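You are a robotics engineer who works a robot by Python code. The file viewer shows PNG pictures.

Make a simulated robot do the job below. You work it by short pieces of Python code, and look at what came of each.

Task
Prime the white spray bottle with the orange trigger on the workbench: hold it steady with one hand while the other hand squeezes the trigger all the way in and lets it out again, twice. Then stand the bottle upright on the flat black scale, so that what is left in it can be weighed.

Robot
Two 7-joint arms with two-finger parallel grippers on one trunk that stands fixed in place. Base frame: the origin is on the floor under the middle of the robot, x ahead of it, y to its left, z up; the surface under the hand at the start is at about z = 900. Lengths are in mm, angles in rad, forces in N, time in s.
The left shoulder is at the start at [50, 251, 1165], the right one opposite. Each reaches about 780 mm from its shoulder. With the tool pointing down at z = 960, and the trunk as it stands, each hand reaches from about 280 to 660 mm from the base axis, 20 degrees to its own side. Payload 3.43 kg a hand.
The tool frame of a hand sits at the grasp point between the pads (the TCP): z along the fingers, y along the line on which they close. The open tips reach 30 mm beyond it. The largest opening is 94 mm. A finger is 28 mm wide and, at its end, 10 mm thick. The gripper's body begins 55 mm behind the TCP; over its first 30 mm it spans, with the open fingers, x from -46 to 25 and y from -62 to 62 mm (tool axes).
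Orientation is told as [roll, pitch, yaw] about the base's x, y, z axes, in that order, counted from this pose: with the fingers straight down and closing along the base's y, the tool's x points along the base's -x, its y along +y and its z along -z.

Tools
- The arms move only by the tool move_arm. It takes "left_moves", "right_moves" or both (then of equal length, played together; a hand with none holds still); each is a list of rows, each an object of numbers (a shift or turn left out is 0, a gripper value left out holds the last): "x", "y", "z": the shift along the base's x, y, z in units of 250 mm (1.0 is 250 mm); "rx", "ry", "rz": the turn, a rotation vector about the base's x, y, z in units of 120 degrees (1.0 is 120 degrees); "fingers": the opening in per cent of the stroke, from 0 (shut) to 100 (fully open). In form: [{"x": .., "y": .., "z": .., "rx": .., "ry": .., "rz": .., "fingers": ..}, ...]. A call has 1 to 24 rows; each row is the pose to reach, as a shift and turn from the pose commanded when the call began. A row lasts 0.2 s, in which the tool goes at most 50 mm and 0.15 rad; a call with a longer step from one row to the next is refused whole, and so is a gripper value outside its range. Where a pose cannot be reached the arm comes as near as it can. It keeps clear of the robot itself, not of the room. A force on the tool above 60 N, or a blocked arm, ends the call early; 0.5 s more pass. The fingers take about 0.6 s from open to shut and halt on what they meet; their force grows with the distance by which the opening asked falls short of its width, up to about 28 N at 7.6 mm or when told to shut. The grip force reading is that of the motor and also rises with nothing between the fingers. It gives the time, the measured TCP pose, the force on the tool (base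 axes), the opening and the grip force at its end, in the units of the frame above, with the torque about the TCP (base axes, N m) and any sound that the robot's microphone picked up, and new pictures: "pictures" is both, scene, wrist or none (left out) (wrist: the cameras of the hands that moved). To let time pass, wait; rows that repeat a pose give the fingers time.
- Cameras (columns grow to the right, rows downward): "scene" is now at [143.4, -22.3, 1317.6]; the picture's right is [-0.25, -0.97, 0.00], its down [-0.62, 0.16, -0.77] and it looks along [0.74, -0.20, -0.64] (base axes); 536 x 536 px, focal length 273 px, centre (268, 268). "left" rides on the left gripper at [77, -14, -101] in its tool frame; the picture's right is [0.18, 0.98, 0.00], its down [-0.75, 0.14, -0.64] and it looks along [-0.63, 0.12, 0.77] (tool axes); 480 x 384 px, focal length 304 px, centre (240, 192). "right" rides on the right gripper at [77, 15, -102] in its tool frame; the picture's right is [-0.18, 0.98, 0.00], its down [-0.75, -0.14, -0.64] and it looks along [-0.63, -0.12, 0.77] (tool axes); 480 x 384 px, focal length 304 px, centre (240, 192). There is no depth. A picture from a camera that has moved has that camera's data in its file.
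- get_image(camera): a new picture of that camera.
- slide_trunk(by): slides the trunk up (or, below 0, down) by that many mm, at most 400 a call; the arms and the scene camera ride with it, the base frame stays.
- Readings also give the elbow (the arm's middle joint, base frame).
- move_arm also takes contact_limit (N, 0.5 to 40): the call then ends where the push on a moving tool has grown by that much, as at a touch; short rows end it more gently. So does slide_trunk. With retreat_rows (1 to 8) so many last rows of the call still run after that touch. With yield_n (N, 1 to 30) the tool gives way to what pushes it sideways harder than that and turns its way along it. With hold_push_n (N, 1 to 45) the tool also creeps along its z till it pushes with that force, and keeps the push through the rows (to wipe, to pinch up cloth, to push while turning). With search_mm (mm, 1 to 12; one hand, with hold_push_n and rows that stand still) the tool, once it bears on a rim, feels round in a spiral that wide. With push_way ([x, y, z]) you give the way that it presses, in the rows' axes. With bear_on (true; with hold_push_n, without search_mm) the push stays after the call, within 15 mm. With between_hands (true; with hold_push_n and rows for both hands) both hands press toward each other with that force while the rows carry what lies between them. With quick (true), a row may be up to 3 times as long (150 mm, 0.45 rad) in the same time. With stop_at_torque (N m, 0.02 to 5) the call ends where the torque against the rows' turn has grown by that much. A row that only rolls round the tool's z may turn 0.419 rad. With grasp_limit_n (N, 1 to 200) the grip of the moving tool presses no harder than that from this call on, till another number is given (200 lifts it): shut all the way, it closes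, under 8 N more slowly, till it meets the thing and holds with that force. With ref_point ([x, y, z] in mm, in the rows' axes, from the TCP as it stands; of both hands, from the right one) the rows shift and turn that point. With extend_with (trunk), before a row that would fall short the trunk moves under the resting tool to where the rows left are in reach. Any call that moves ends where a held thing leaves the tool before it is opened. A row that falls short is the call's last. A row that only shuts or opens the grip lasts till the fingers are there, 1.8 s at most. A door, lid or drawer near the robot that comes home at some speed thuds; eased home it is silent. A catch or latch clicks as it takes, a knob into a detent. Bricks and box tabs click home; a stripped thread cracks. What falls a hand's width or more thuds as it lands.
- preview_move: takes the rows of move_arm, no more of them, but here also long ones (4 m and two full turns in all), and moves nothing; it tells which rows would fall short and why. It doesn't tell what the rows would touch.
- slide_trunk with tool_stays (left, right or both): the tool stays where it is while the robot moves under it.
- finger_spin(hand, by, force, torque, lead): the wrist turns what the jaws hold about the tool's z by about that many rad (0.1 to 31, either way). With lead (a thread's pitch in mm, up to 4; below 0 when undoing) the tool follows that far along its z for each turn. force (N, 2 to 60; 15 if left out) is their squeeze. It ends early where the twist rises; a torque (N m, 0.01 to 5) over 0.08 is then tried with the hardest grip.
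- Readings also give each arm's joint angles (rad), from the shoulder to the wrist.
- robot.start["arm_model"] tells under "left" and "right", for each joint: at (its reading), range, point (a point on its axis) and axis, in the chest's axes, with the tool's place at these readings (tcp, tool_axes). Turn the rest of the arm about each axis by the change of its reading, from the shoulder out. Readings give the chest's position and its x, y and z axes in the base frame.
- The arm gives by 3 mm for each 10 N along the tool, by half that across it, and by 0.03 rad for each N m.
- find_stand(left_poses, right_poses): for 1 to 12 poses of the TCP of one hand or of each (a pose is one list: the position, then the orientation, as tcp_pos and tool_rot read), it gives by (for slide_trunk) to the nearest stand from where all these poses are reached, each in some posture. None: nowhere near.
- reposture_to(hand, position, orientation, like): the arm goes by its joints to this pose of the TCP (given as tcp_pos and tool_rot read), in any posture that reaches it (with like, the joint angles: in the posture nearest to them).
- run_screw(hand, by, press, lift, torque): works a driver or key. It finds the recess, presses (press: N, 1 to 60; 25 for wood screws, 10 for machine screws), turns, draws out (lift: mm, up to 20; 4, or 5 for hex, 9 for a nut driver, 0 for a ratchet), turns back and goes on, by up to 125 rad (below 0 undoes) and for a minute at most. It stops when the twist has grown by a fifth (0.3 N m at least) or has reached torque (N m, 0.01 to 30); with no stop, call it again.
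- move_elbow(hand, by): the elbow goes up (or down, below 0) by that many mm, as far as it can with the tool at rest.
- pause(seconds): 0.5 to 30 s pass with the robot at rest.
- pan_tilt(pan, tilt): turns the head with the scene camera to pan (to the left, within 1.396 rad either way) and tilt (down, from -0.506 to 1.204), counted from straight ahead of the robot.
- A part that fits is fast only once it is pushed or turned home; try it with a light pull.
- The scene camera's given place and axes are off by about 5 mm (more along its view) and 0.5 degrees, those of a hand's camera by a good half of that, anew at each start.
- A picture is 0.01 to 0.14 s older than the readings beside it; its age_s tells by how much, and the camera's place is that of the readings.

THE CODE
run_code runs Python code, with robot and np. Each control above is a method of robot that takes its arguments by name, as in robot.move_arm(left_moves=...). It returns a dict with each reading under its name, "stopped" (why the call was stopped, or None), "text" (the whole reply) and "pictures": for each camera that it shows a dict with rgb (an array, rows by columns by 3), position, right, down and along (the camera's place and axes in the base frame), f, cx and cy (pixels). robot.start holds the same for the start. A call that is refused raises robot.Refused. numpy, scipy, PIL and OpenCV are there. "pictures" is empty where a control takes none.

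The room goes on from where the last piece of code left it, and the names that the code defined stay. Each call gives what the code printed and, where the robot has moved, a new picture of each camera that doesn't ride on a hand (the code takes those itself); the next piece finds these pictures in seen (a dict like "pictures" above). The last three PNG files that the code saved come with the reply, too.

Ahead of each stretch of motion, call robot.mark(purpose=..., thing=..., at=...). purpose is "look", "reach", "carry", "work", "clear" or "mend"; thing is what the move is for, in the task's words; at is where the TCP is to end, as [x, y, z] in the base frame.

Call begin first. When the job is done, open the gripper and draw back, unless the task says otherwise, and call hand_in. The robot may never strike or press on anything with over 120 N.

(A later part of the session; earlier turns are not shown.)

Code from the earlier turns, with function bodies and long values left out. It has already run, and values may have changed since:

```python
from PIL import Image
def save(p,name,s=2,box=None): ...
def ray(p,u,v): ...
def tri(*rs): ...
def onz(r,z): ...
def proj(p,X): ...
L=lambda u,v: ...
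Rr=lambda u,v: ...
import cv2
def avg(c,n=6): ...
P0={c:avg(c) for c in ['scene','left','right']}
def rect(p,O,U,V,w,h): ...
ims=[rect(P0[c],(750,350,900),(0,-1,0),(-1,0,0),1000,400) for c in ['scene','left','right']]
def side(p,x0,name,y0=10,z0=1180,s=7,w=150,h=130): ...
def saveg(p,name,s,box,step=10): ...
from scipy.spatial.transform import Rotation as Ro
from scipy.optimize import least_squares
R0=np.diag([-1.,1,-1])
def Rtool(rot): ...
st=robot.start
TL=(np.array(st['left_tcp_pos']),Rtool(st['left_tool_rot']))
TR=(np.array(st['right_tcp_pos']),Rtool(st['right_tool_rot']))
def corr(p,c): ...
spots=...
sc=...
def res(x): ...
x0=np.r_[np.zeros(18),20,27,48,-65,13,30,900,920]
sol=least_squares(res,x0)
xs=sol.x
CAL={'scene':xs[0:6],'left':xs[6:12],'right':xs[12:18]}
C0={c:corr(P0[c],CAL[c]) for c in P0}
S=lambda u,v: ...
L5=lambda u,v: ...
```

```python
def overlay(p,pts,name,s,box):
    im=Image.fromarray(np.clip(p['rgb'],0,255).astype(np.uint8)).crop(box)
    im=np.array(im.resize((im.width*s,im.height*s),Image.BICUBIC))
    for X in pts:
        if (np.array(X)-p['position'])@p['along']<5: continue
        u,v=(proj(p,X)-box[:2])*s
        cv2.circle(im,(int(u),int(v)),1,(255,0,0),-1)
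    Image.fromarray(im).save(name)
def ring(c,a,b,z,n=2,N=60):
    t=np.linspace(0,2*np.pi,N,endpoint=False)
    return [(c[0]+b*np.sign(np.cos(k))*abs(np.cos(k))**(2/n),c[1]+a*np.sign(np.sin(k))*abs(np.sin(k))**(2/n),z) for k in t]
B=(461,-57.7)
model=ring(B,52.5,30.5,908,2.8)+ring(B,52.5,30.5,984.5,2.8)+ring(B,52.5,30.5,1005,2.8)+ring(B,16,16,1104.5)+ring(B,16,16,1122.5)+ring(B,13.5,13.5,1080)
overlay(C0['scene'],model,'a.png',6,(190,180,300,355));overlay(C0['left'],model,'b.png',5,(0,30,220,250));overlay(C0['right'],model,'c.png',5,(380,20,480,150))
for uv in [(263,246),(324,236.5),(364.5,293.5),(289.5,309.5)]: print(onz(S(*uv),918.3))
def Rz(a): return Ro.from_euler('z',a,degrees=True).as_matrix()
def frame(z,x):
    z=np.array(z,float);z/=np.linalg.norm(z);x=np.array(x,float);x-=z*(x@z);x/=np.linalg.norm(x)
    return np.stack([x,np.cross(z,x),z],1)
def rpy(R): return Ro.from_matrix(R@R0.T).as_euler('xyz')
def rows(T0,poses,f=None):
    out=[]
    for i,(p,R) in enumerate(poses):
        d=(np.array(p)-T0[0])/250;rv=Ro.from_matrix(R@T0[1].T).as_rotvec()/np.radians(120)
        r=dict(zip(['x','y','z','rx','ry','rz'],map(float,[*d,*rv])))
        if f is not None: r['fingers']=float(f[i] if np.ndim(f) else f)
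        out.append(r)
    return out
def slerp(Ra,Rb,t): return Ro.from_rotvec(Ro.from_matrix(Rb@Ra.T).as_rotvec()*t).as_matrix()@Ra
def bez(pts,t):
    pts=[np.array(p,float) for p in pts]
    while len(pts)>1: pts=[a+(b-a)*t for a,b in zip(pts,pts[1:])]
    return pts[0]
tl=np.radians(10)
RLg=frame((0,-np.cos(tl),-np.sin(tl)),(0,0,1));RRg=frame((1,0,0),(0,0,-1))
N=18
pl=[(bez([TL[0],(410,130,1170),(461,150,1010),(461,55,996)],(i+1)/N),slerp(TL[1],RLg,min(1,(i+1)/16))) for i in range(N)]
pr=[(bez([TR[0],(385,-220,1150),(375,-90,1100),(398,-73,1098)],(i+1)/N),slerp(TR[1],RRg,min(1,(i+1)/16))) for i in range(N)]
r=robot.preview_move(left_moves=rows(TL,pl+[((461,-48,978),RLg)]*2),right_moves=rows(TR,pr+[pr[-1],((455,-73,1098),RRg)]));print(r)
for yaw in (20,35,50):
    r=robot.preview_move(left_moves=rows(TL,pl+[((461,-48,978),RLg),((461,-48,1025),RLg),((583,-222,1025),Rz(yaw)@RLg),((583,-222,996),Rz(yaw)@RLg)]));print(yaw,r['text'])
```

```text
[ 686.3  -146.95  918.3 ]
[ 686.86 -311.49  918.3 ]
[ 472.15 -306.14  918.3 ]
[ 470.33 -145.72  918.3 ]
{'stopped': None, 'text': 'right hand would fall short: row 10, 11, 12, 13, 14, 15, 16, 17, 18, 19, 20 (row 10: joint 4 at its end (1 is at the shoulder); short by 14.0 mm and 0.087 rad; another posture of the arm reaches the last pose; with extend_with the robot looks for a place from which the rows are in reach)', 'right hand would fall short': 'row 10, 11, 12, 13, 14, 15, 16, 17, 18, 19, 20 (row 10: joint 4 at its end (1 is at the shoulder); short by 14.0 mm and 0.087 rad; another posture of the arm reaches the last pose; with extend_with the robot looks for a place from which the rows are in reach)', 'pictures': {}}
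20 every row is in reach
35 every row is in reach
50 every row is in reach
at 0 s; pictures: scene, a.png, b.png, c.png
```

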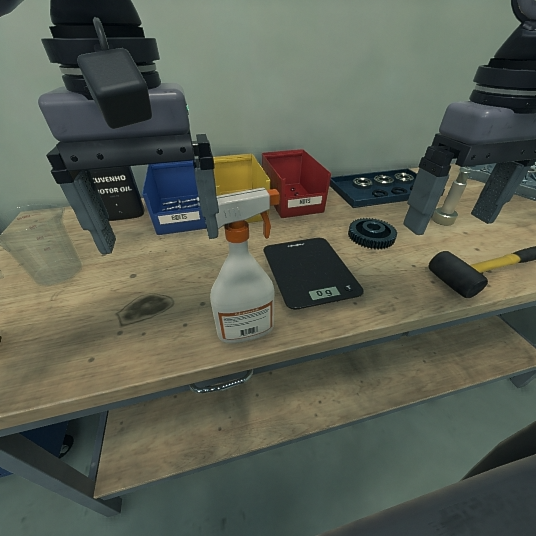

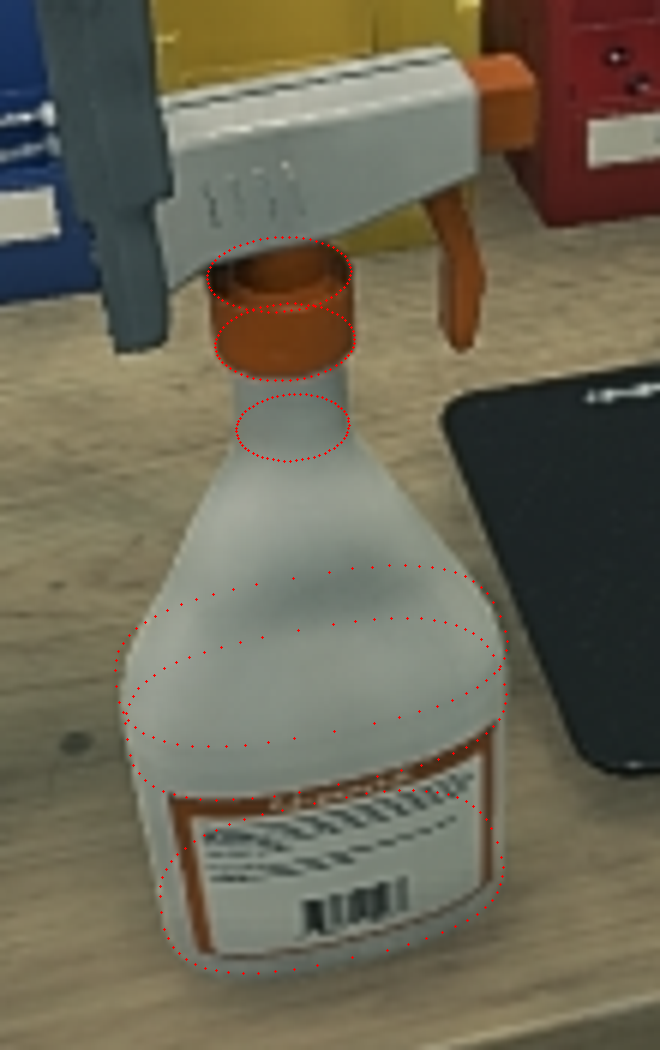

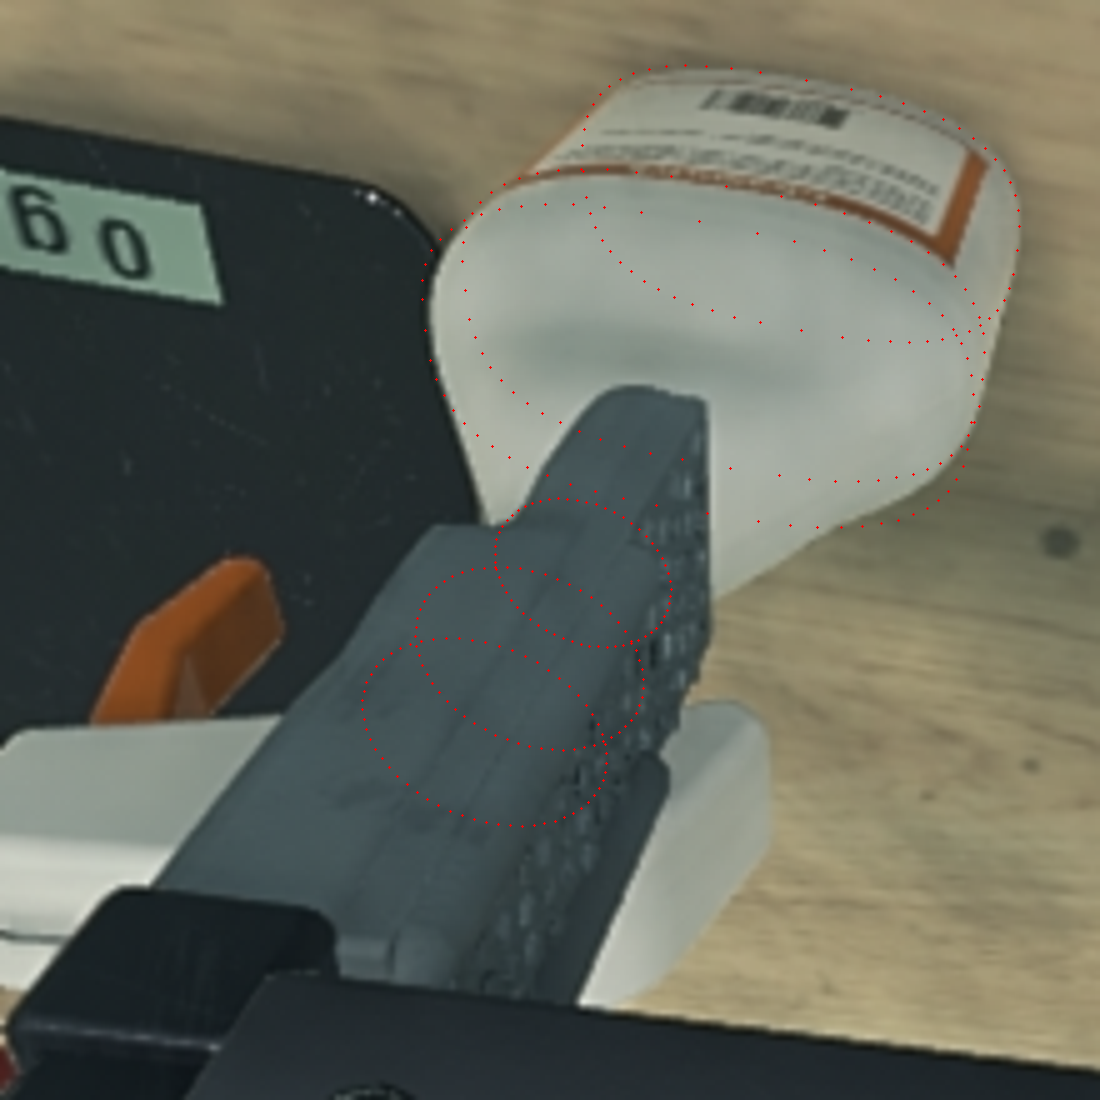

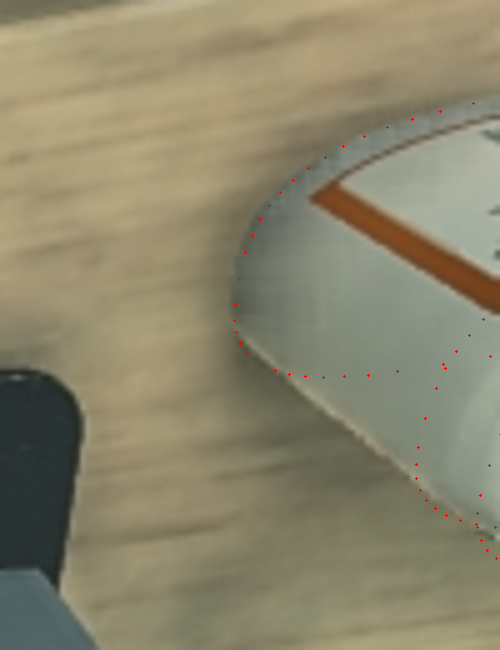

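```python
AM=st['arm_model'];CH=np.array(st['chest position'])
def fk(h,q,ch=None):
    m=AM[h];Rm=np.eye(3);t=np.zeros(3);pts=[]
    ch=CH if ch is None else ch
    for i in range(7):
        p=np.array(m['point'][i]);pts.append(Rm@p+t+ch)
        Ri=Ro.from_rotvec(np.array(m['axis'][i])*(q[i]-m['at'][i])).as_matrix()
        t=t+Rm@(p-Ri@p);Rm=Rm@Ri
    return Rm@np.array(m['tcp'])+t+ch,Rm@np.array(m['tool_axes']).T,pts
q=np.array(AM['right']['at']);q[3]=2.513
_,_,pts=fk('right',q);print('min dist',np.linalg.norm(pts[5]-pts[1]))
def ik(h,p,R,q0):
    lo,hi=np.array(AM[h]['range']).T
    def f(q):
        a,b,_=fk(h,q);return np.r_[(a-p),200*Ro.from_matrix(b@R.T).as_rotvec(),0.5*(q-q0)]
    s=least_squares(f,np.clip(q0,lo+1e-3,hi-1e-3),bounds=(lo,hi));return s.x,np.linalg.norm(s.fun[:6])
def track(h,poses,q0,show=True):
    q=np.array(q0)
    for p,R in poses:
        q,e=ik(h,np.array(p),R,q);pts=fk(h,q)[2]
        if show: print(np.round(p),q,'e',round(e,1),'elb',np.round(pts[3]),'wr',np.round(pts[5]),round(np.linalg.norm(pts[5]-pts[1])))
    return q
track('right',pr+[((455,-73,1098),RRg)],AM['right']['at'])
track('left',pl+[((461,-48,978),RLg),((583,-222,996),Rz(35)@RLg)],AM['left']['at'])
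```

```text
min dist 219.2837041804536
[ 379. -301. 1162.] [-0.33  2.26  0.66  1.94  2.19 -1.46  0.7 ] e 0.0 elb [ 130. -475. 1348.] wr [ 361. -301. 1351.] 364
[ 380. -284. 1158.] [-0.31  2.26  0.68  2.03  2.13 -1.37  0.79] e 0.0 elb [ 126. -474. 1351.] wr [ 343. -284. 1345.] 344
[ 380. -267. 1155.] [-0.29  2.27  0.69  2.11  2.06 -1.27  0.89] e 0.0 elb [ 123. -472. 1355.] wr [ 325. -267. 1337.] 324
[ 381. -250. 1150.] [-0.28  2.29  0.7   2.19  1.97 -1.18  1.01] e 0.0 elb [ 122. -467. 1360.] wr [ 308. -249. 1326.] 303
[ 381. -232. 1146.] [-0.27  2.33  0.7   2.27  1.87 -1.09  1.15] e 0.0 elb [ 122. -459. 1368.] wr [ 291. -232. 1314.] 283
[ 381. -215. 1141.] [-0.27  2.38  0.72  2.34  1.74 -1.02  1.32] e 0.0 elb [ 126. -448. 1378.] wr [ 276. -214. 1299.] 264
[ 381. -198. 1136.] [-0.29  2.44  0.74  2.41  1.58 -0.97  1.52] e 0.0 elb [ 132. -434. 1388.] wr [ 261. -197. 1283.] 247
[ 382. -181. 1131.] [-0.33  2.51  0.77  2.47  1.4  -0.97  1.74] e 0.0 elb [ 144. -416. 1397.] wr [ 247. -181. 1266.] 232
[ 382. -165. 1127.] [-0.41  2.57  0.84  2.51  1.23 -1.05  1.94] e 0.0 elb [ 166. -402. 1397.] wr [ 235. -165. 1247.] 220
[ 383. -150. 1122.] [-0.65  2.57  1.04  2.51  1.09 -1.3   2.02] e 6.5 elb [ 215. -400. 1367.] wr [ 230. -145. 1231.] 219
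[ 383. -136. 1117.] [-1.03  2.57  1.33  2.51  0.9  -1.65  1.97] e 10.4 elb [ 276. -398. 1296.] wr [ 224. -126. 1212.] 219
[ 384. -122. 1113.] [-1.15  2.57  1.37  2.51  0.74 -1.71  1.94] e 17.6 elb [ 290. -398. 1268.] wr [ 226. -125. 1199.] 219
[ 385. -110. 1109.] [-1.15  2.57  1.3   2.51  0.61 -1.68  1.96] e 30.3 elb [ 290. -398. 1267.] wr [ 230. -128. 1185.] 219
[ 387.  -99. 1106.] [-1.15  2.57  1.22  2.51  0.46 -1.65  1.98] e 42.6 elb [ 291. -398. 1266.] wr [ 234. -132. 1170.] 219
[ 389.  -90. 1103.] [-1.15  2.57  1.13  2.51  0.29 -1.63  2.01] e 53.5 elb [ 291. -399. 1264.] wr [ 237. -138. 1154.] 219
[ 391.  -83. 1100.] [-1.15  2.57  1.04  2.51  0.12 -1.62  2.04] e 62.9 elb [ 291. -400. 1262.] wr [ 239. -145. 1137.] 219
[ 394.  -77. 1099.] [-1.15  2.57  1.04  2.51  0.12 -1.61  2.04] e 64.7 elb [ 291. -400. 1262.] wr [ 239. -145. 1137.] 219
[ 398.  -73. 1098.] [-1.15  2.57  1.05  2.51  0.11 -1.6   2.04] e 65.4 elb [ 291. -400. 1262.] wr [ 239. -145. 1138.] 219
[ 455  -73 1098] [-1.15  2.57  1.02  2.4   0.08 -1.51  2.04] e 56.6 elb [ 291. -400. 1262.] wr [ 271. -142. 1133.] 249
[ 404.   45. 1181.] [ 1.95  0.28 -1.39  1.47 -1.14  1.83 -1.75] e 0.0 elb [ 320.  314. 1277.] wr [ 416.   58. 1370.] 461
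[ 406.   59. 1175.] [ 1.91  0.35 -1.37  1.49 -1.09  1.8  -1.71] e 0.0 elb [ 319.  335. 1264.] wr [ 429.   87. 1362.] 457
[ 409.   72. 1167.] [ 1.86  0.42 -1.36  1.51 -1.06  1.76 -1.67] e 0.0 elb [ 317.  355. 1250.] wr [ 442.  114. 1349.] 453
[ 413.   84. 1157.] [ 1.81  0.49 -1.35  1.53 -1.02  1.71 -1.63] e 0.0 elb [ 313.  373. 1235.] wr [ 454.  141. 1333.] 450
[ 417.   94. 1145.] [ 1.76  0.55 -1.35  1.54 -0.99  1.66 -1.6 ] e 0.0 elb [ 309.  390. 1220.] wr [ 464.  166. 1314.] 447
[ 421.  102. 1132.] [ 1.7   0.61 -1.34  1.56 -0.95  1.61 -1.58] e 0.0 elb [ 303.  405. 1204.] wr [ 473.  189. 1293.] 445
[ 425.  108. 1119.] [ 1.64  0.66 -1.34  1.56 -0.92  1.55 -1.56] e 0.0 elb [ 296.  418. 1189.] wr [ 480.  210. 1269.] 444
[ 430.  113. 1105.] [ 1.58  0.71 -1.33  1.57 -0.89  1.48 -1.54] e 0.0 elb [ 289.  429. 1173.] wr [ 486.  229. 1244.] 443
[ 434.  115. 1090.] [ 1.52  0.75 -1.33  1.57 -0.85  1.41 -1.53] e 0.0 elb [ 282.  438. 1159.] wr [ 490.  246. 1217.] 442
[ 439.  116. 1076.] [ 1.45  0.78 -1.32  1.58 -0.81  1.34 -1.52] e 0.0 elb [ 275.  445. 1144.] wr [ 491.  259. 1190.] 441
[ 443.  116. 1061.] [ 1.38  0.8  -1.31  1.58 -0.77  1.26 -1.51] e 0.0 elb [ 268.  451. 1130.] wr [ 491.  270. 1162.] 441
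[ 447.  113. 1048.] [ 1.32  0.82 -1.31  1.58 -0.73  1.18 -1.51] e 0.0 elb [ 262.  455. 1117.] wr [ 489.  277. 1135.] 440
[ 451.  108. 1035.] [ 1.25  0.83 -1.3   1.59 -0.68  1.09 -1.5 ] e 0.0 elb [ 256.  457. 1103.] wr [ 484.  280. 1108.] 439
[ 454.  102. 1024.] [ 1.18  0.84 -1.29  1.6  -0.64  1.   -1.49] e 0.0 elb [ 250.  458. 1090.] wr [ 478.  281. 1083.] 436
[ 457.   93. 1014.] [ 1.11  0.83 -1.27  1.62 -0.59  0.91 -1.49] e 0.0 elb [ 245.  458. 1076.] wr [ 469.  277. 1060.] 433
[ 459.   82. 1006.] [ 1.04  0.82 -1.25  1.64 -0.54  0.8  -1.48] e 0.0 elb [ 240.  456. 1063.] wr [ 459.  270. 1039.] 429
[ 461.   70. 1000.] [ 1.04  0.79 -1.27  1.63 -0.55  0.78 -1.49] e 0.0 elb [ 246.  448. 1058.] wr [ 461.  257. 1033.] 431
[461.  55. 996.] [ 1.04  0.75 -1.28  1.62 -0.57  0.75 -1.48] e 0.0 elb [ 252.  440. 1055.] wr [ 461.  242. 1029.] 433
[461 -48 978] [ 1.07  0.48 -1.38  1.52 -0.64  0.57 -1.43] e 0.0 elb [ 292.  371. 1040.] wr [ 461.  139. 1011.] 453
[ 583 -222  996] [ 1.31 -0.2  -1.67  0.86 -0.35 -0.13 -1.37] e 0.0 elb [ 328.  172. 1089.] wr [ 476.  -69. 1029.] 549
at 0 s; pictures: none, as the robot has not moved
```

```python
rng=np.random.default_rng(0)
lo,hi=np.array(AM['right']['range']).T
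q0=np.array(AM['right']['at'])
def RRt(t,up=False):
    t=np.radians(t);return frame((np.cos(t),0,-np.sin(t)),(0,0,1 if up else -1))
for up in (False,True):
  for t in (0,15,25,35,45):
    for back in (0,60):
        R=RRt(t,up);p=np.array([455,-73,1098])-R[:,2]*back
        sols=[]
        for k in range(25):
            s=rng.uniform(lo,hi)
            if k<12: s[:4]=q0[:4]+rng.normal(0,0.4,4)
            q,e=ik('right',p,R,s)
            if e<0.5:sols.append(q)
        A=[q for q in sols if q[1]>1.57 and q[0]<0.8]
        print(up,t,back,len(sols),len(A))
        if A:
            q=max(A,key=lambda q:np.minimum(q-lo,hi-q).min());print('   A',q,np.round(fk('right',q)[2][3]))
        if sols and t in(0,15):
            q=max(sols,key=lambda q:np.minimum(q-lo,hi-q)[[0,1,2,4,5,6]].min());print('   B',q,np.round(fk('right',q)[2][3]))
```

```text
False 0 0 8 0
   B [ 0.37  0.06 -0.82  2.25  2.38  1.29 -2.47] [ 171. -254.  893.]
False 0 60 7 0
   B [ 0.33  0.1  -0.99  2.41 -0.89 -1.45  0.69] [ 159. -266.  889.]
False 15 0 9 0
   B [ 0.46 -0.08 -0.73  2.26  2.57  1.59 -2.66] [ 195. -216.  908.]
False 15 60 7 0
   B [ 0.42 -0.13 -0.85  2.43  2.43  1.75 -2.74] [ 181. -197.  904.]
False 25 0 8 0
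False 25 60 7 0
False 35 0 3 0
False 35 60 5 0
False 45 0 5 0
False 45 60 5 0
True 0 0 6 0
   B [ 0.53  0.19 -0.94  2.25  2.44  1.43  0.83] [ 210. -291.  917.]
True 0 60 6 0
   B [ 0.21  0.02 -0.92  2.41 -0.93 -1.33 -2.54] [ 126. -242.  878.]
True 15 0 6 0
   B [ 0.55  0.01 -0.79  2.26  2.63  1.65  0.59] [ 217. -241.  919.]
True 15 60 12 0
   B [ 0.33 -0.21 -0.82  2.43  2.38  1.67  0.31] [ 157. -175.  899.]
True 25 0 8 0
True 25 60 8 0
True 35 0 3 0
True 35 60 3 0
True 45 0 6 0
True 45 60 3 0
at 0 s; pictures: none, as the robot has not moved
```

```python
def ikfix(h,p,R,q0,i,val):
    lo,hi=np.array(AM[h]['range']).T
    def f(q):
        a,b,_=fk(h,q);return np.r_[(a-p),200*Ro.from_matrix(b@R.T).as_rotvec(),200*(q[i]-val)]
    s=least_squares(f,np.clip(q0,lo+1e-3,hi-1e-3),bounds=(lo,hi));return s.x,np.linalg.norm(s.fun)
for name,p,R in [('pre',(395,-73,1098),RRg),('pre yaw25',(395,-130,1098),Rz(25)@RRg),('pre yaw40',(390,-190,1105),Rz(40)@RRg),('final',(455,-73,1098),RRg)]:
    print(name)
    for seed in ([0.33,0.1,-0.99,2.41,-0.89,-1.45,0.69],[0.37,0.06,-0.82,2.25,2.38,1.29,-2.47]):
        q=np.array(seed)
        for v in (0.1,0.3,0.5,0.7,0.9,1.1):
            q,e=ikfix('right',np.array(p),R,q,1,v)
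            if e>1: continue
            path=np.array([fk('right',q0+(q-q0)*t)[0] for t in np.linspace(0,1,21)])
            print(' ',q,'elb',np.round(fk('right',q)[2][3]),'len',round(np.linalg.norm(np.diff(path,axis=0),axis=1).sum()),np.round(path[[5,10,15,18]]).tolist())
```

```text
pre
  [ 0.33  0.1  -0.99  2.41 -0.89 -1.45  0.69] elb [ 157. -265.  888.] len 860 [[373.0, -482.0, 1026.0], [386.0, -443.0, 890.0], [433.0, -250.0, 899.0], [428.0, -127.0, 1002.0]]
  [ 0.76  0.3  -1.28  2.41 -0.71 -1.79  1.02] elb [ 254. -322.  960.] len 827 [[358.0, -490.0, 1048.0], [378.0, -463.0, 927.0], [442.0, -279.0, 936.0], [436.0, -146.0, 1023.0]]
  [ 0.33  0.1  -0.99  2.41  2.25  1.45 -2.46] elb [ 157. -265.  888.] len 393 [[434.0, -321.0, 1088.0], [473.0, -271.0, 1063.0], [468.0, -188.0, 1070.0], [434.0, -121.0, 1084.0]]
  [ 0.76  0.3  -1.28  2.41  2.43  1.79 -2.12] elb [ 254. -322.  960.] len 398 [[447.0, -322.0, 1119.0], [495.0, -288.0, 1116.0], [490.0, -199.0, 1107.0], [445.0, -121.0, 1101.0]]
pre yaw25
pre yaw40
final
  [ 0.42  0.1  -0.85  2.25 -0.75 -1.34  0.72] elb [ 184. -267.  900.] len 846 [[387.0, -483.0, 1045.0], [413.0, -461.0, 913.0], [476.0, -279.0, 909.0], [483.0, -145.0, 1004.0]]
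  [ 0.72  0.3  -1.1   2.25 -0.62 -1.57  1.01] elb [ 248. -323.  954.] len 829 [[376.0, -490.0, 1060.0], [404.0, -477.0, 938.0], [480.0, -302.0, 935.0], [488.0, -160.0, 1018.0]]
  [ 0.42  0.1  -0.85  2.25  2.39  1.34 -2.42] elb [ 184. -267.  900.] len 397 [[441.0, -329.0, 1112.0], [494.0, -304.0, 1092.0], [511.0, -223.0, 1078.0], [490.0, -138.0, 1083.0]]
  [ 0.72  0.3  -1.1   2.25  2.52  1.57 -2.13] elb [ 248. -323.  954.] len 409 [[449.0, -330.0, 1131.0], [507.0, -314.0, 1124.0], [525.0, -229.0, 1104.0], [497.0, -137.0, 1097.0]]
at 0 s; pictures: none, as the robot has not moved
```

```python
from scipy.spatial import cKDTree
def box(x0,x1,y0,y1,z0,z1,s=9):
    g=np.meshgrid(*[np.linspace(a,b,max(2,int(abs(b-a)/s)+1)) for a,b in((x0,x1),(y0,y1),(z0,z1))]);return np.stack([k.ravel() for k in g],1)
def hand(gap,h):
    g=gap/2;cy=-14 if h=='left' else 15
    return np.vstack([box(-14,14,g,g+11,5,30),box(-14,14,-g-11,-g,5,30),box(-15,15,g,g+20,-72,5),box(-15,15,-g-20,-g,-72,5),box(-46,25,-62,62,-125,-55,15),box(-50,50,-50,50,-230,-125,25),box(45,125,cy-28,cy+28,-155,-82,15)])
def bottle(c=B,z0=900):
    pts=[]
    for z in range(902,1123,5):
        a=np.interp(z,[900,1000,1020,1080,1103,1104,1125],[52.5,52.5,48,13.5,13.5,16,16]);b=np.interp(z,[900,1000,1020,1080,1103,1104,1125],[30.5,30.5,29,13.5,13.5,16,16])
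        pts+=ring(c,a,b,z,2.8 if z<1040 else 2,50)
    return np.vstack([pts,box(c[0]-13,c[0]+13,-101,-30,1135,1168,4),box(c[0]-13,c[0]+13,-34,-17,1123,1160,4),box(c[0]-8,c[0]+8,-116,-101,1148,1165,4),box(c[0]-7,c[0]+7,-104,-96,1100,1145,4)])
BT=cKDTree(bottle())
def clr(h,p,R,gap,tree): return tree.query(hand(gap,h)@R.T+p)[0].min()
N=18
ts=np.cumsum(np.r_[0.6,np.ones(N-3),0.8,0.5]);ts/=ts[-1]
Lg=np.array([461,-48.,976]);Lpre=Lg-RLg[:,2]*75
pl=[(bez([TL[0],(412,75,1130),(461,115,1004),Lpre],t),slerp(TL[1],RLg,min(1,t/0.9))) for t in ts]
prev=TL
for p,R in pl:
    print(np.round(p),round(clr('left',p,R,94,BT)),round((hand(94,'left')@R.T+p)[:,2].min()),round(np.linalg.norm(p-prev[0])),round(Ro.from_matrix(R@prev[1].T).magnitude(),3));prev=(p,R)
print('grasp',clr('left',Lg,RLg,94,BT))
print(robot.preview_move(left_moves=rows(TL,pl+[(Lg,RLg)]))['text'])
OB=cKDTree(np.vstack([bottle(),hand(60,'left')@RLg.T+Lg,box(400,700,-700,100,890,900,15),box(415,550,-580,-480,900,965,15)]))
out=[]
for x in (360,375,390):
 for y in (-73,-100,-130,-170):
  for z in (1040,1070,1098):
   for yaw in (0,15,30):
    for t in (-10,0,15):
        R=Rz(yaw)@RRt(t);p=np.array([x,y,z],float)
        if np.linalg.norm(p-190*R[:,2]-[50,-252,1166])<228: continue
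        for v in (-0.05,0.1):
            q,e=ikfix('right',p,R,np.array([0.33,0.1,-0.99,2.41,2.25,1.45,-2.46]),1,v)
            if e>1: continue
            Ps=[fk('right',q0+(q-q0)*k)[:2] for k in np.linspace(0,1,16)]
            c=min(clr('right',a,b,94,OB) for a,b in Ps)
            ln=np.linalg.norm(np.diff([a for a,b in Ps],axis=0),axis=1).sum()+np.linalg.norm(p-[455,-73,1098])
            out.append((round(c),round(ln),x,y,z,yaw,t,np.round(q,2).tolist()))
out.sort(reverse=True)
for o in out[:25]:print(o)
```

```text
[ 403.   34. 1179.] 28 1146 8 0.079
[ 406.   42. 1168.] 20 1130 14 0.131
[ 409.   49. 1155.] 11 1114 15 0.131
[ 413.   56. 1142.] 14 1098 16 0.131
[ 417.   63. 1128.] 20 1082 16 0.131
[ 422.   68. 1114.] 24 1066 16 0.131
[ 426.   73. 1099.] 31 1051 16 0.131
[ 431.   76. 1084.] 41 1037 16 0.131
[ 436.   78. 1070.] 52 1024 15 0.131
[ 441.   79. 1056.] 50 1012 15 0.131
[ 445.   78. 1043.] 48 1001 14 0.131
[ 449.   75. 1030.] 45 993 13 0.131
[ 453.   71. 1019.] 43 986 13 0.131
[ 456.   64. 1009.] 42 975 12 0.131
[ 458.   55. 1001.] 40 965 12 0.131
[460.  44. 994.] 36 959 13 0.08
[461.  33. 991.] 29 955 11 0.0
[461.  26. 989.] 25 953 8 0.0
grasp 10.121811736663215
every row is in reach
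(36, 509, 360, -100, 1040, 15, -10, [-0.41, 0.1, -0.55, 2.48, 2.39, 0.38, -2.62])
(34, 493, 375, -73, 1070, 15, -10, [-0.31, -0.05, -0.62, 2.46, 2.53, 0.5, -2.87])
(34, 478, 375, -100, 1040, 15, -10, [-0.35, 0.1, -0.54, 2.44, 2.44, 0.4, -2.63])
(30, 497, 375, -73, 1070, 15, -10, [-0.19, 0.1, -0.7, 2.46, 2.35, 0.62, -2.59])
(26, 443, 390, -170, 1040, 0, -10, [-0.35, 0.1, -0.43, 2.45, 2.16, 0.51, -2.37])
(26, 434, 390, -170, 1040, 0, -10, [-0.42, -0.05, -0.36, 2.45, 2.33, 0.38, -2.61])
(26, 415, 390, -100, 1070, 15, -10, [-0.2, 0.1, -0.55, 2.48, 2.57, 0.56, -2.73])
(26, 395, 390, -130, 1040, 15, -10, [-0.34, 0.1, -0.39, 2.45, 2.78, 0.36, -2.86])
(25, 525, 375, -73, 1040, 15, -10, [-0.39, -0.05, -0.58, 2.39, 2.48, 0.35, -2.81])
(24, 453, 390, -100, 1040, 15, -10, [-0.29, 0.1, -0.52, 2.41, 2.49, 0.42, -2.64])
(22, 556, 360, -73, 1040, 15, -10, [-0.45, -0.05, -0.6, 2.43, 2.44, 0.32, -2.8])
(22, 530, 375, -130, 1040, 0, -10, [-0.33, 0.1, -0.63, 2.42, 1.91, 0.63, -2.24])
(22, 464, 390, -73, 1070, 15, -10, [-0.24, -0.05, -0.6, 2.43, 2.57, 0.52, -2.86])
(21, 538, 375, -73, 1040, 15, -10, [-0.28, 0.1, -0.66, 2.39, 2.24, 0.48, -2.47])
(21, 521, 375, -100, 1098, 0, -10, [-0.18, -0.05, -0.77, 2.48, 2.05, 0.8, -2.57])
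(21, 443, 390, -73, 1098, 15, -10, [-0.15, -0.05, -0.63, 2.48, 2.58, 0.66, -2.88])
(20, 563, 360, -100, 1070, 0, -10, [-0.2, 0.1, -0.84, 2.46, 1.89, 0.85, -2.33])
(19, 467, 390, -130, 1070, 0, -10, [-0.29, -0.05, -0.57, 2.46, 2.16, 0.6, -2.57])
(18, 468, 390, -73, 1070, 15, -10, [-0.13, 0.1, -0.68, 2.43, 2.39, 0.63, -2.59])
(17, 558, 360, -100, 1040, 0, 0, [-0.35, -0.05, -0.76, 2.47, 2.05, 0.79, -2.56])
(17, 553, 375, -100, 1070, 0, -10, [-0.28, -0.05, -0.72, 2.43, 1.95, 0.67, -2.45])
(17, 485, 375, -73, 1040, 15, 0, [-0.19, 0.1, -0.71, 2.48, 2.48, 0.79, -2.7])
(17, 441, 390, -73, 1098, 15, -10, [-0.03, 0.1, -0.71, 2.48, 2.46, 0.78, -2.64])
(16, 602, 360, -73, 1098, 0, -10, [-0.15, -0.05, -0.91, 2.44, 1.9, 0.89, -2.49])
(16, 486, 375, -73, 1040, 15, 0, [-0.31, -0.05, -0.63, 2.48, 2.6, 0.68, -2.94])
at 0 s; pictures: scene
```

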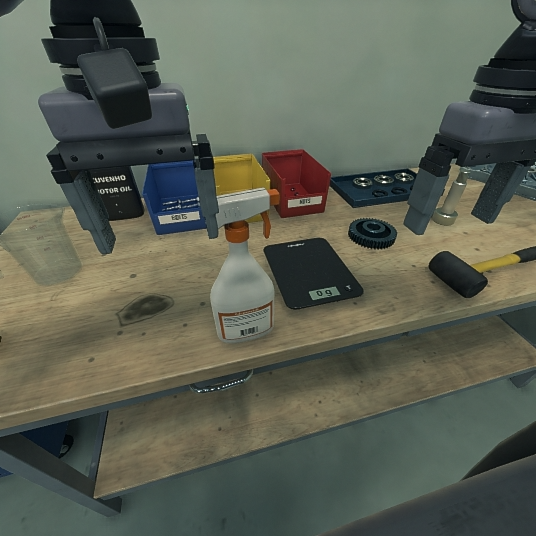

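```python
for p,R in [((455,-73,1098),RRg),((400,-73,1098),RRg),((400,-100,1085),RRg),((400,-150,1060),RRg),((400,-200,1040),Rz(10)@RRg),((375,-73,1070),Rz(15)@RRt(-10))]:
    print(p,round(np.linalg.norm(np.array(p)-190*R[:,2]-[50,-252,1166])),robot.find_stand(right_poses=[[*map(float,p),*map(float,rpy(R))]])['text'],'|',robot.preview_move(right_moves=rows(TR,[(p,R)]))['text'][-160:])
out=[]
for x in (380,400,420):
 for y in (-130,-170,-210,-250):
  for z in (1020,1045,1070,1098):
   for yaw in (0,15,30,45):
    for t in (-10,0,15):
        R=Rz(yaw)@RRt(t);p=np.array([x,y,z],float)
        if np.linalg.norm(p-190*R[:,2]-[50,-252,1166])<232: continue
        for v in (0.15,0.4):
            q,e=ikfix('right',p,R,np.array([0.1,0.1,-0.6,2.41,2.5,1.,-2.6]),1,v)
            if e>1 or np.minimum(q-lo,hi-q).min()<0.04: continue
            Ps=[fk('right',q0+(q-q0)*k)[:2] for k in np.linspace(0,1,14)]
            c=min(clr('right',a,b,94,OB) for a,b in Ps)
            ln=np.linalg.norm(np.diff([a for a,b in Ps],axis=0),axis=1).sum()+np.linalg.norm(p-[400,-73,1098])+55
            out.append((round(ln),round(c),x,y,z,yaw,t,np.round(q,2).tolist()))
out.sort()
for o in [o for o in out if o[1]>=35][:25]:print(o)
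```

```text
solution.py:74: UserWarning: Gimbal lock detected. Setting third angle to zero since it is not possible to uniquely determine all angles.
(455, -73, 1098) 288 by: 0.0 | short by 56.0 mm and 0.314 rad; another posture of the arm reaches the last pose; with extend_with the robot looks for a place from which the rows are in reach)
(400, -73, 1098) 250 by: 0.0 | hort by 108.0 mm and 0.681 rad; another posture of the arm reaches the last pose; with extend_with the robot looks for a place from which the rows are in reach)
(400, -100, 1085) 235 by: 0.0 | hort by 106.0 mm and 0.716 rad; another posture of the arm reaches the last pose; with extend_with the robot looks for a place from which the rows are in reach)
(400, -150, 1060) 217 by: -300.0 | 98.0 mm and 0.785 rad; the last pose is in reach with the trunk moved by 50.0 mm; with extend_with the robot looks for a place from which the rows are in reach)
(400, -200, 1040) 207 by: -300.0 | 87.0 mm and 0.785 rad; the last pose is in reach with the trunk moved by 50.0 mm; with extend_with the robot looks for a place from which the rows are in reach)
(375, -73, 1070) 233 by: -300.0 | hort by 146.0 mm and 0.977 rad; another posture of the arm reaches the last pose; with extend_with the robot looks for a place from which the rows are in reach)
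(411, 39, 400, -210, 1020, 15, -10, [-0.39, 0.4, -0.15, 2.41, 2.75, 0.24, -2.47])
(416, 60, 380, -210, 1020, 15, -10, [-0.48, 0.4, -0.14, 2.46, 2.65, 0.21, -2.39])
(435, 81, 380, -250, 1098, 45, -10, [-0.21, 0.4, 0.43, 2.37, 1.73, -0.85, -0.8])
(441, 69, 400, -250, 1098, 45, -10, [-0.13, 0.4, 0.38, 2.31, 1.7, -0.86, -0.79])
(443, 62, 380, -250, 1070, 45, -10, [-0.28, 0.4, 0.39, 2.32, 1.82, -0.81, -0.97])
(443, 100, 380, -250, 1098, 45, 0, [-0.1, 0.4, 0.47, 2.42, 1.54, -1.07, -0.56])
(446, 39, 400, -250, 1020, 0, -10, [-0.4, 0.4, -0.19, 2.43, 2.2, 0.47, -2.02])
(449, 47, 400, -250, 1070, 45, -10, [-0.2, 0.4, 0.35, 2.27, 1.78, -0.82, -0.95])
(451, 81, 380, -250, 1098, 45, -10, [-0.07, 0.15, 0.52, 2.37, 1.61, -1.14, -0.77])
(452, 62, 420, -250, 1098, 45, -10, [-0.05, 0.4, 0.34, 2.25, 1.67, -0.86, -0.79])
(453, 42, 400, -210, 1020, 0, -10, [-0.4, 0.15, -0.25, 2.42, 2.26, 0.39, -2.32])
(453, 88, 400, -250, 1098, 45, 0, [-0.03, 0.4, 0.42, 2.35, 1.5, -1.07, -0.56])
(455, 54, 380, -250, 1045, 45, -10, [-0.33, 0.4, 0.36, 2.27, 1.9, -0.78, -1.11])
(455, 82, 380, -250, 1070, 45, 0, [-0.2, 0.4, 0.44, 2.38, 1.58, -0.99, -0.69])
(460, 36, 420, -250, 1070, 45, -10, [-0.12, 0.4, 0.31, 2.21, 1.75, -0.82, -0.94])
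(460, 69, 400, -250, 1098, 45, -10, [-0.01, 0.15, 0.48, 2.31, 1.57, -1.14, -0.77])
(461, 62, 380, -250, 1070, 45, -10, [-0.16, 0.15, 0.49, 2.32, 1.67, -1.09, -0.91])
(462, 42, 380, -170, 1020, 15, -10, [-0.39, 0.4, -0.34, 2.45, 2.33, 0.34, -2.18])
(462, 100, 380, -250, 1098, 45, 0, [0.04, 0.15, 0.56, 2.42, 1.45, -1.36, -0.59])
(464, 67, 400, -250, 1070, 45, 0, [-0.12, 0.4, 0.4, 2.32, 1.55, -1.0, -0.68])
(466, 112, 380, -250, 1098, 45, 15, [0.12, 0.4, 0.48, 2.44, 1.36, -1.46, -0.32])
(468, 79, 420, -250, 1098, 45, 0, [0.04, 0.4, 0.38, 2.29, 1.47, -1.07, -0.57])
(468, 80, 380, -210, 1098, 45, -10, [-0.2, 0.4, 0.27, 2.44, 1.55, -0.74, -0.71])
(470, 38, 400, -210, 1020, 0, -10, [-0.31, 0.4, -0.39, 2.42, 2.07, 0.61, -2.0])
(470, 47, 400, -250, 1070, 45, -10, [-0.09, 0.15, 0.46, 2.27, 1.63, -1.09, -0.9])
at 0 s; pictures: scene
```

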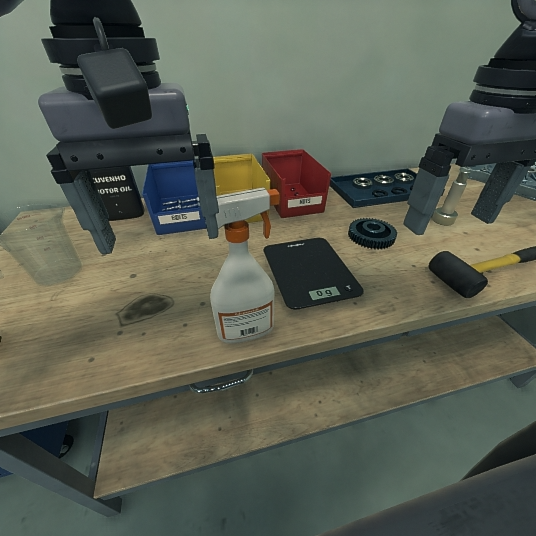

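```python
import warnings;warnings.filterwarnings('ignore')
out=[]
for wx in (195,210,225):
 for wy in (-73,-90,-110):
  for wz in (1075,1098,1115):
   for yaw in (-10,-17,-24,-32):
    for t in (-5,3,10):
        R=Rz(yaw)@RRt(t);w=np.array([wx,wy,wz],float);p=w+190*R[:,2]
        if np.linalg.norm(w-[50,-252,1166])<232: continue
        for v in (0.1,0.25):
            q,e=ikfix('right',p,R,np.array([0.33,0.1,-0.99,2.41,2.25,1.45,-2.46]),1,v)
            if e>1 or np.minimum(q-lo,hi-q).min()<0.04: continue
            Ps=[fk('right',q0+(q-q0)*k)[:2] for k in np.linspace(0,1,20)]
            c=min(clr('right',a,b,94,OB) for a,b in Ps)
            ln=np.linalg.norm(np.diff([a for a,b in Ps],axis=0),axis=1).sum()+np.linalg.norm(p-[400,-73,1098])+55
            out.append((round(ln),round(c),wx,wy,wz,yaw,t,np.round(p).tolist(),np.round(q,2).tolist()))
out.sort()
for o in [o for o in out if o[1]>=30][:30]:print(o)
```

```text
(447, 31, 225, -110, 1098, -24, 3, [398.0, -187.0, 1088.0], [0.2, 0.1, -0.77, 2.45, 2.05, 1.55, -2.51])
(451, 34, 225, -110, 1098, -24, 3, [398.0, -187.0, 1088.0], [0.37, 0.25, -0.89, 2.45, 2.13, 1.75, -2.39])
(453, 32, 225, -110, 1098, -24, -5, [398.0, -187.0, 1115.0], [0.37, 0.25, -0.89, 2.45, 2.04, 1.64, -2.41])
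(456, 32, 225, -110, 1098, -24, -5, [398.0, -187.0, 1115.0], [0.2, 0.1, -0.77, 2.45, 1.97, 1.44, -2.5])
(461, 30, 210, -90, 1115, -24, 3, [383.0, -167.0, 1105.0], [0.35, 0.1, -0.91, 2.46, 2.02, 1.74, -2.53])
(463, 31, 210, -90, 1115, -24, 10, [381.0, -166.0, 1082.0], [0.35, 0.1, -0.91, 2.46, 2.09, 1.84, -2.51])
(465, 40, 225, -110, 1098, -24, 10, [396.0, -186.0, 1065.0], [0.37, 0.25, -0.89, 2.45, 2.22, 1.83, -2.38])
(468, 30, 210, -90, 1098, -24, 3, [383.0, -167.0, 1088.0], [0.47, 0.25, -1.04, 2.45, 2.09, 1.9, -2.36])
(469, 33, 225, -110, 1098, -32, 3, [386.0, -211.0, 1088.0], [0.2, 0.1, -0.77, 2.45, 1.94, 1.63, -2.5])
(474, 32, 225, -110, 1098, -32, 10, [384.0, -209.0, 1065.0], [0.2, 0.1, -0.77, 2.45, 2.01, 1.73, -2.49])
(475, 42, 225, -90, 1115, -32, 3, [386.0, -191.0, 1105.0], [0.37, 0.1, -0.87, 2.42, 1.95, 1.8, -2.52])
(475, 46, 225, -110, 1098, -32, 3, [386.0, -211.0, 1088.0], [0.37, 0.25, -0.89, 2.45, 2.03, 1.84, -2.41])
(477, 47, 225, -110, 1098, -32, -5, [386.0, -210.0, 1115.0], [0.37, 0.25, -0.89, 2.45, 1.93, 1.74, -2.43])
(479, 32, 225, -110, 1098, -32, -5, [386.0, -210.0, 1115.0], [0.2, 0.1, -0.77, 2.45, 1.86, 1.52, -2.5])
(479, 39, 225, -90, 1115, -32, 10, [384.0, -189.0, 1082.0], [0.37, 0.1, -0.87, 2.42, 2.02, 1.9, -2.5])
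(484, 32, 225, -73, 1115, -32, 3, [386.0, -174.0, 1105.0], [0.45, 0.1, -0.95, 2.38, 1.94, 1.89, -2.49])
(484, 39, 225, -90, 1098, -32, -5, [386.0, -190.0, 1115.0], [0.48, 0.25, -1.0, 2.41, 1.93, 1.86, -2.4])
(484, 43, 225, -90, 1098, -32, 3, [386.0, -191.0, 1088.0], [0.48, 0.25, -1.0, 2.41, 2.03, 1.96, -2.37])
(485, 35, 225, -90, 1115, -32, -5, [386.0, -190.0, 1132.0], [0.37, 0.1, -0.87, 2.42, 1.86, 1.69, -2.54])
(485, 40, 210, -90, 1115, -32, 3, [371.0, -191.0, 1105.0], [0.35, 0.1, -0.91, 2.46, 1.9, 1.82, -2.54])
(486, 39, 210, -90, 1115, -32, 10, [369.0, -189.0, 1082.0], [0.35, 0.1, -0.91, 2.46, 1.97, 1.92, -2.52])
(488, 43, 225, -110, 1098, -32, 10, [384.0, -209.0, 1065.0], [0.37, 0.25, -0.89, 2.45, 2.11, 1.93, -2.38])
(489, 35, 225, -90, 1115, -32, -5, [386.0, -190.0, 1132.0], [0.58, 0.25, -1.02, 2.42, 1.97, 1.93, -2.44])
(492, 38, 210, -73, 1115, -32, 3, [371.0, -174.0, 1105.0], [0.43, 0.1, -0.99, 2.42, 1.9, 1.92, -2.51])
(495, 45, 210, -90, 1098, -32, -5, [371.0, -190.0, 1115.0], [0.47, 0.25, -1.04, 2.45, 1.88, 1.89, -2.43])
(499, 38, 210, -90, 1115, -32, -5, [371.0, -190.0, 1132.0], [0.35, 0.1, -0.91, 2.46, 1.82, 1.71, -2.56])
(504, 31, 210, -73, 1115, -32, -5, [371.0, -173.0, 1132.0], [0.43, 0.1, -0.99, 2.42, 1.81, 1.8, -2.54])
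(506, 36, 195, -73, 1115, -32, 3, [356.0, -174.0, 1105.0], [0.43, 0.1, -1.04, 2.45, 1.85, 1.95, -2.54])
(521, 34, 195, -73, 1115, -32, -5, [356.0, -173.0, 1132.0], [0.43, 0.1, -1.04, 2.45, 1.76, 1.84, -2.56])
at 0 s; pictures: none, as the robot has not moved
```

```python
N=17
ts=np.cumsum(np.r_[0.6,np.ones(N-3),0.8,0.5]);ts/=ts[-1]
pl=[(bez([TL[0],(402,100,1140),(461,105,1003),Lpre],t),slerp(TL[1],RLg,min(1,t/0.92))) for t in ts]
cl=[round(clr('left',p,R,94,BT)) for p,R in pl];print(cl)
assert min(cl)>=20
def show(r,hs=('left','right')):
    print('t',r.get('time'),'stopped',r['stopped'])
    for h in hs:
        print(h,'pos',r[h+'_tcp_pos'],'F',r[h+'_force'],'T',r[h+'_ft_torque'],'gap',r[h+'_finger_gap'],'grip',r[h+'_gripper_force'],'q',r[h+'_joint angles'],'elb',r[h+'_elbow'])
    known=set(st.keys())
    for k in r:
        if k not in known: print(k,':',r[k])
def meas(r,h): return (np.array(r[h+'_tcp_pos']),Rtool(r[h+'_tool_rot']))
robot.mark(purpose='reach',thing='white spray bottle',at=Lg.tolist())
r=robot.move_arm(left_moves=rows(TL,pl),pictures='wrist');show(r)
CL=pl[-1];CR=TR
print(meas(r,'left')[1],r['chest position'])
pL=corr(avg('left',4),CAL['left'])
overlay(pL,model,'a.png',2,(0,0,480,384))
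```

```text
[29, 22, 18, 25, 31, 35, 41, 50, 55, 50, 46, 42, 39, 37, 35, 29, 25]
Traceback (most recent call last):
  File "code13", line 6, in <module>
    assert min(cl)>=20
           ^^^^^^^^^^^
AssertionError
at 0 s; pictures: none, as the robot has not moved
```

```python
pl=[(bez([TL[0],(396,112,1138),(461,100,1003),Lpre],t),slerp(TL[1],RLg,min(1,t/0.92))) for t in ts]
cl=[round(clr('left',p,R,94,BT)) for p,R in pl];print(cl)
assert min(cl)>=20
def show(r,hs=('left','right')):
    print('t',r.get('time'),'stopped',r['stopped'])
    for h in hs:
        print(h,'pos',r[h+'_tcp_pos'],'F',r[h+'_force'],'T',r[h+'_ft_torque'],'gap',r[h+'_finger_gap'],'grip',r[h+'_gripper_force'],'q',r[h+'_joint angles'],'elb',r[h+'_elbow'])
    known=set(st.keys())
    for k in r:
        if k not in known: print(k,':',r[k])
def meas(r,h): return (np.array(r[h+'_tcp_pos']),Rtool(r[h+'_tool_rot']))
robot.mark(purpose='reach',thing='white spray bottle',at=Lg.tolist())
r=robot.move_arm(left_moves=rows(TL,pl),pictures='wrist');show(r)
CL=pl[-1];CR=TR
print(meas(r,'left')[1],r['chest position'])
pL=corr(avg('left',4),CAL['left'])
overlay(pL,model,'a.png',2,(0,0,480,384))
```

```text
[29, 24, 22, 30, 36, 39, 45, 53, 56, 51, 46, 42, 39, 36, 34, 29, 25]
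t 3.8 stopped None
left pos [461.3, 25.7, 990.4] F [0.1, -0.3, -0.8] T [0.01, 0.0, -0.01] gap 94.1 grip 0.1 q [1.051, 0.677, -1.302, 1.602, -0.606, 0.691, -1.454] elb [264.3, 423.3, 1045.8]
right pos [378.3, -318.0, 1164.4] F [-0.4, -1.3, -0.4] T [-0.02, -0.01, -0.02] gap 94.1 grip 0.0 q [-0.358, 2.258, 0.649, 1.847, 2.232, -1.56, 0.62] elb [133.2, -474.6, 1342.5]
left joints allow a turn about the tool's z of : [1.745, -5.585]
[[-0.   -1.    0.  ]
 [-0.17 -0.   -0.98]
 [ 0.98 -0.   -0.17]] [-1.7, -0.9, 1164.5]
at 4 s; pictures: scene, a.png
```

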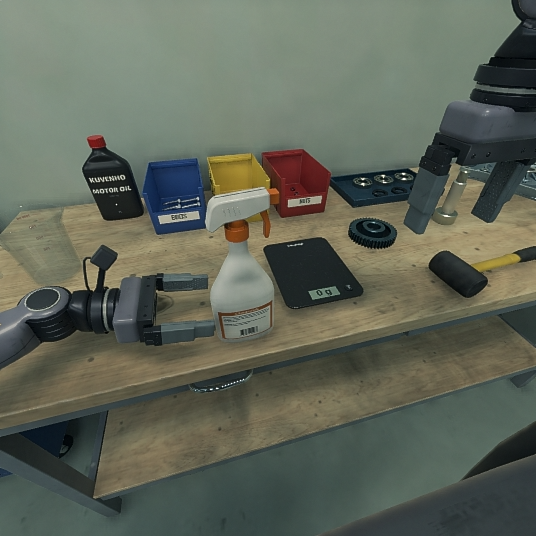

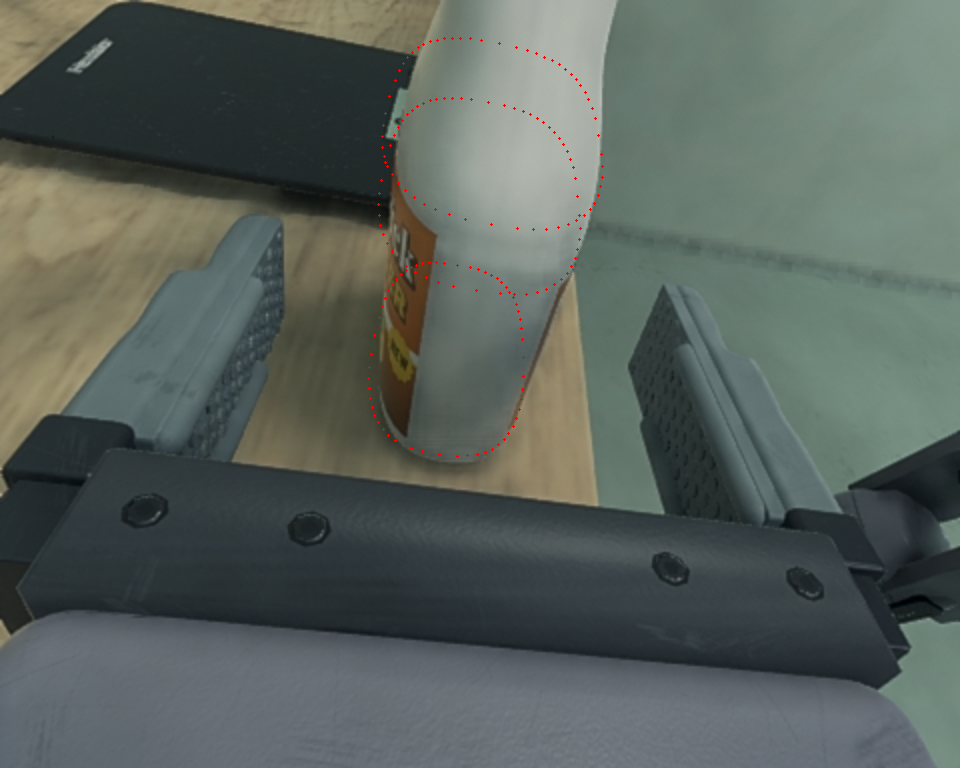

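```python
print(onz(ray(pL,437/2,235/2),984.5),onz(ray(pL,408/2,437/2),912.6))
for uv in [(140,3),(0,128),(385,198),(90,56)]: print(onz(ray(pL,uv[0]/2,uv[1]/2),918.3))
print('logo',tri(ray(pL,45,28),S(296,245.2),ray(C0['right'],327,219)))
B=(459.5,-57.5)
model=ring(B,53,29,906,2.8)+ring(B,53,29,984.5,2.8)+ring(B,16,16,1105)+ring(B,16,16,1123)+ring(B,13.5,13.5,1080)
overlay(pL,model,'a.png',4,(130,0,370,250))
pS=corr(avg('scene',6),CAL['scene'])
side(pS,453,'b.png');side(pS,460,'c.png')
```

```text
[472.97 -25.71 984.5 ] [472.86  -7.55 912.6 ]
[ 671.09 -297.79  918.3 ]
[ 670.67 -140.52  918.3 ]
[ 499.07 -137.89  918.3 ]
[ 666.99 -220.52  918.3 ]
logo (array([ 671.16, -228.09,  915.26]), [0.7, 1.2, 0.6])
at 4 s; pictures: a.png, b.png, c.png
```

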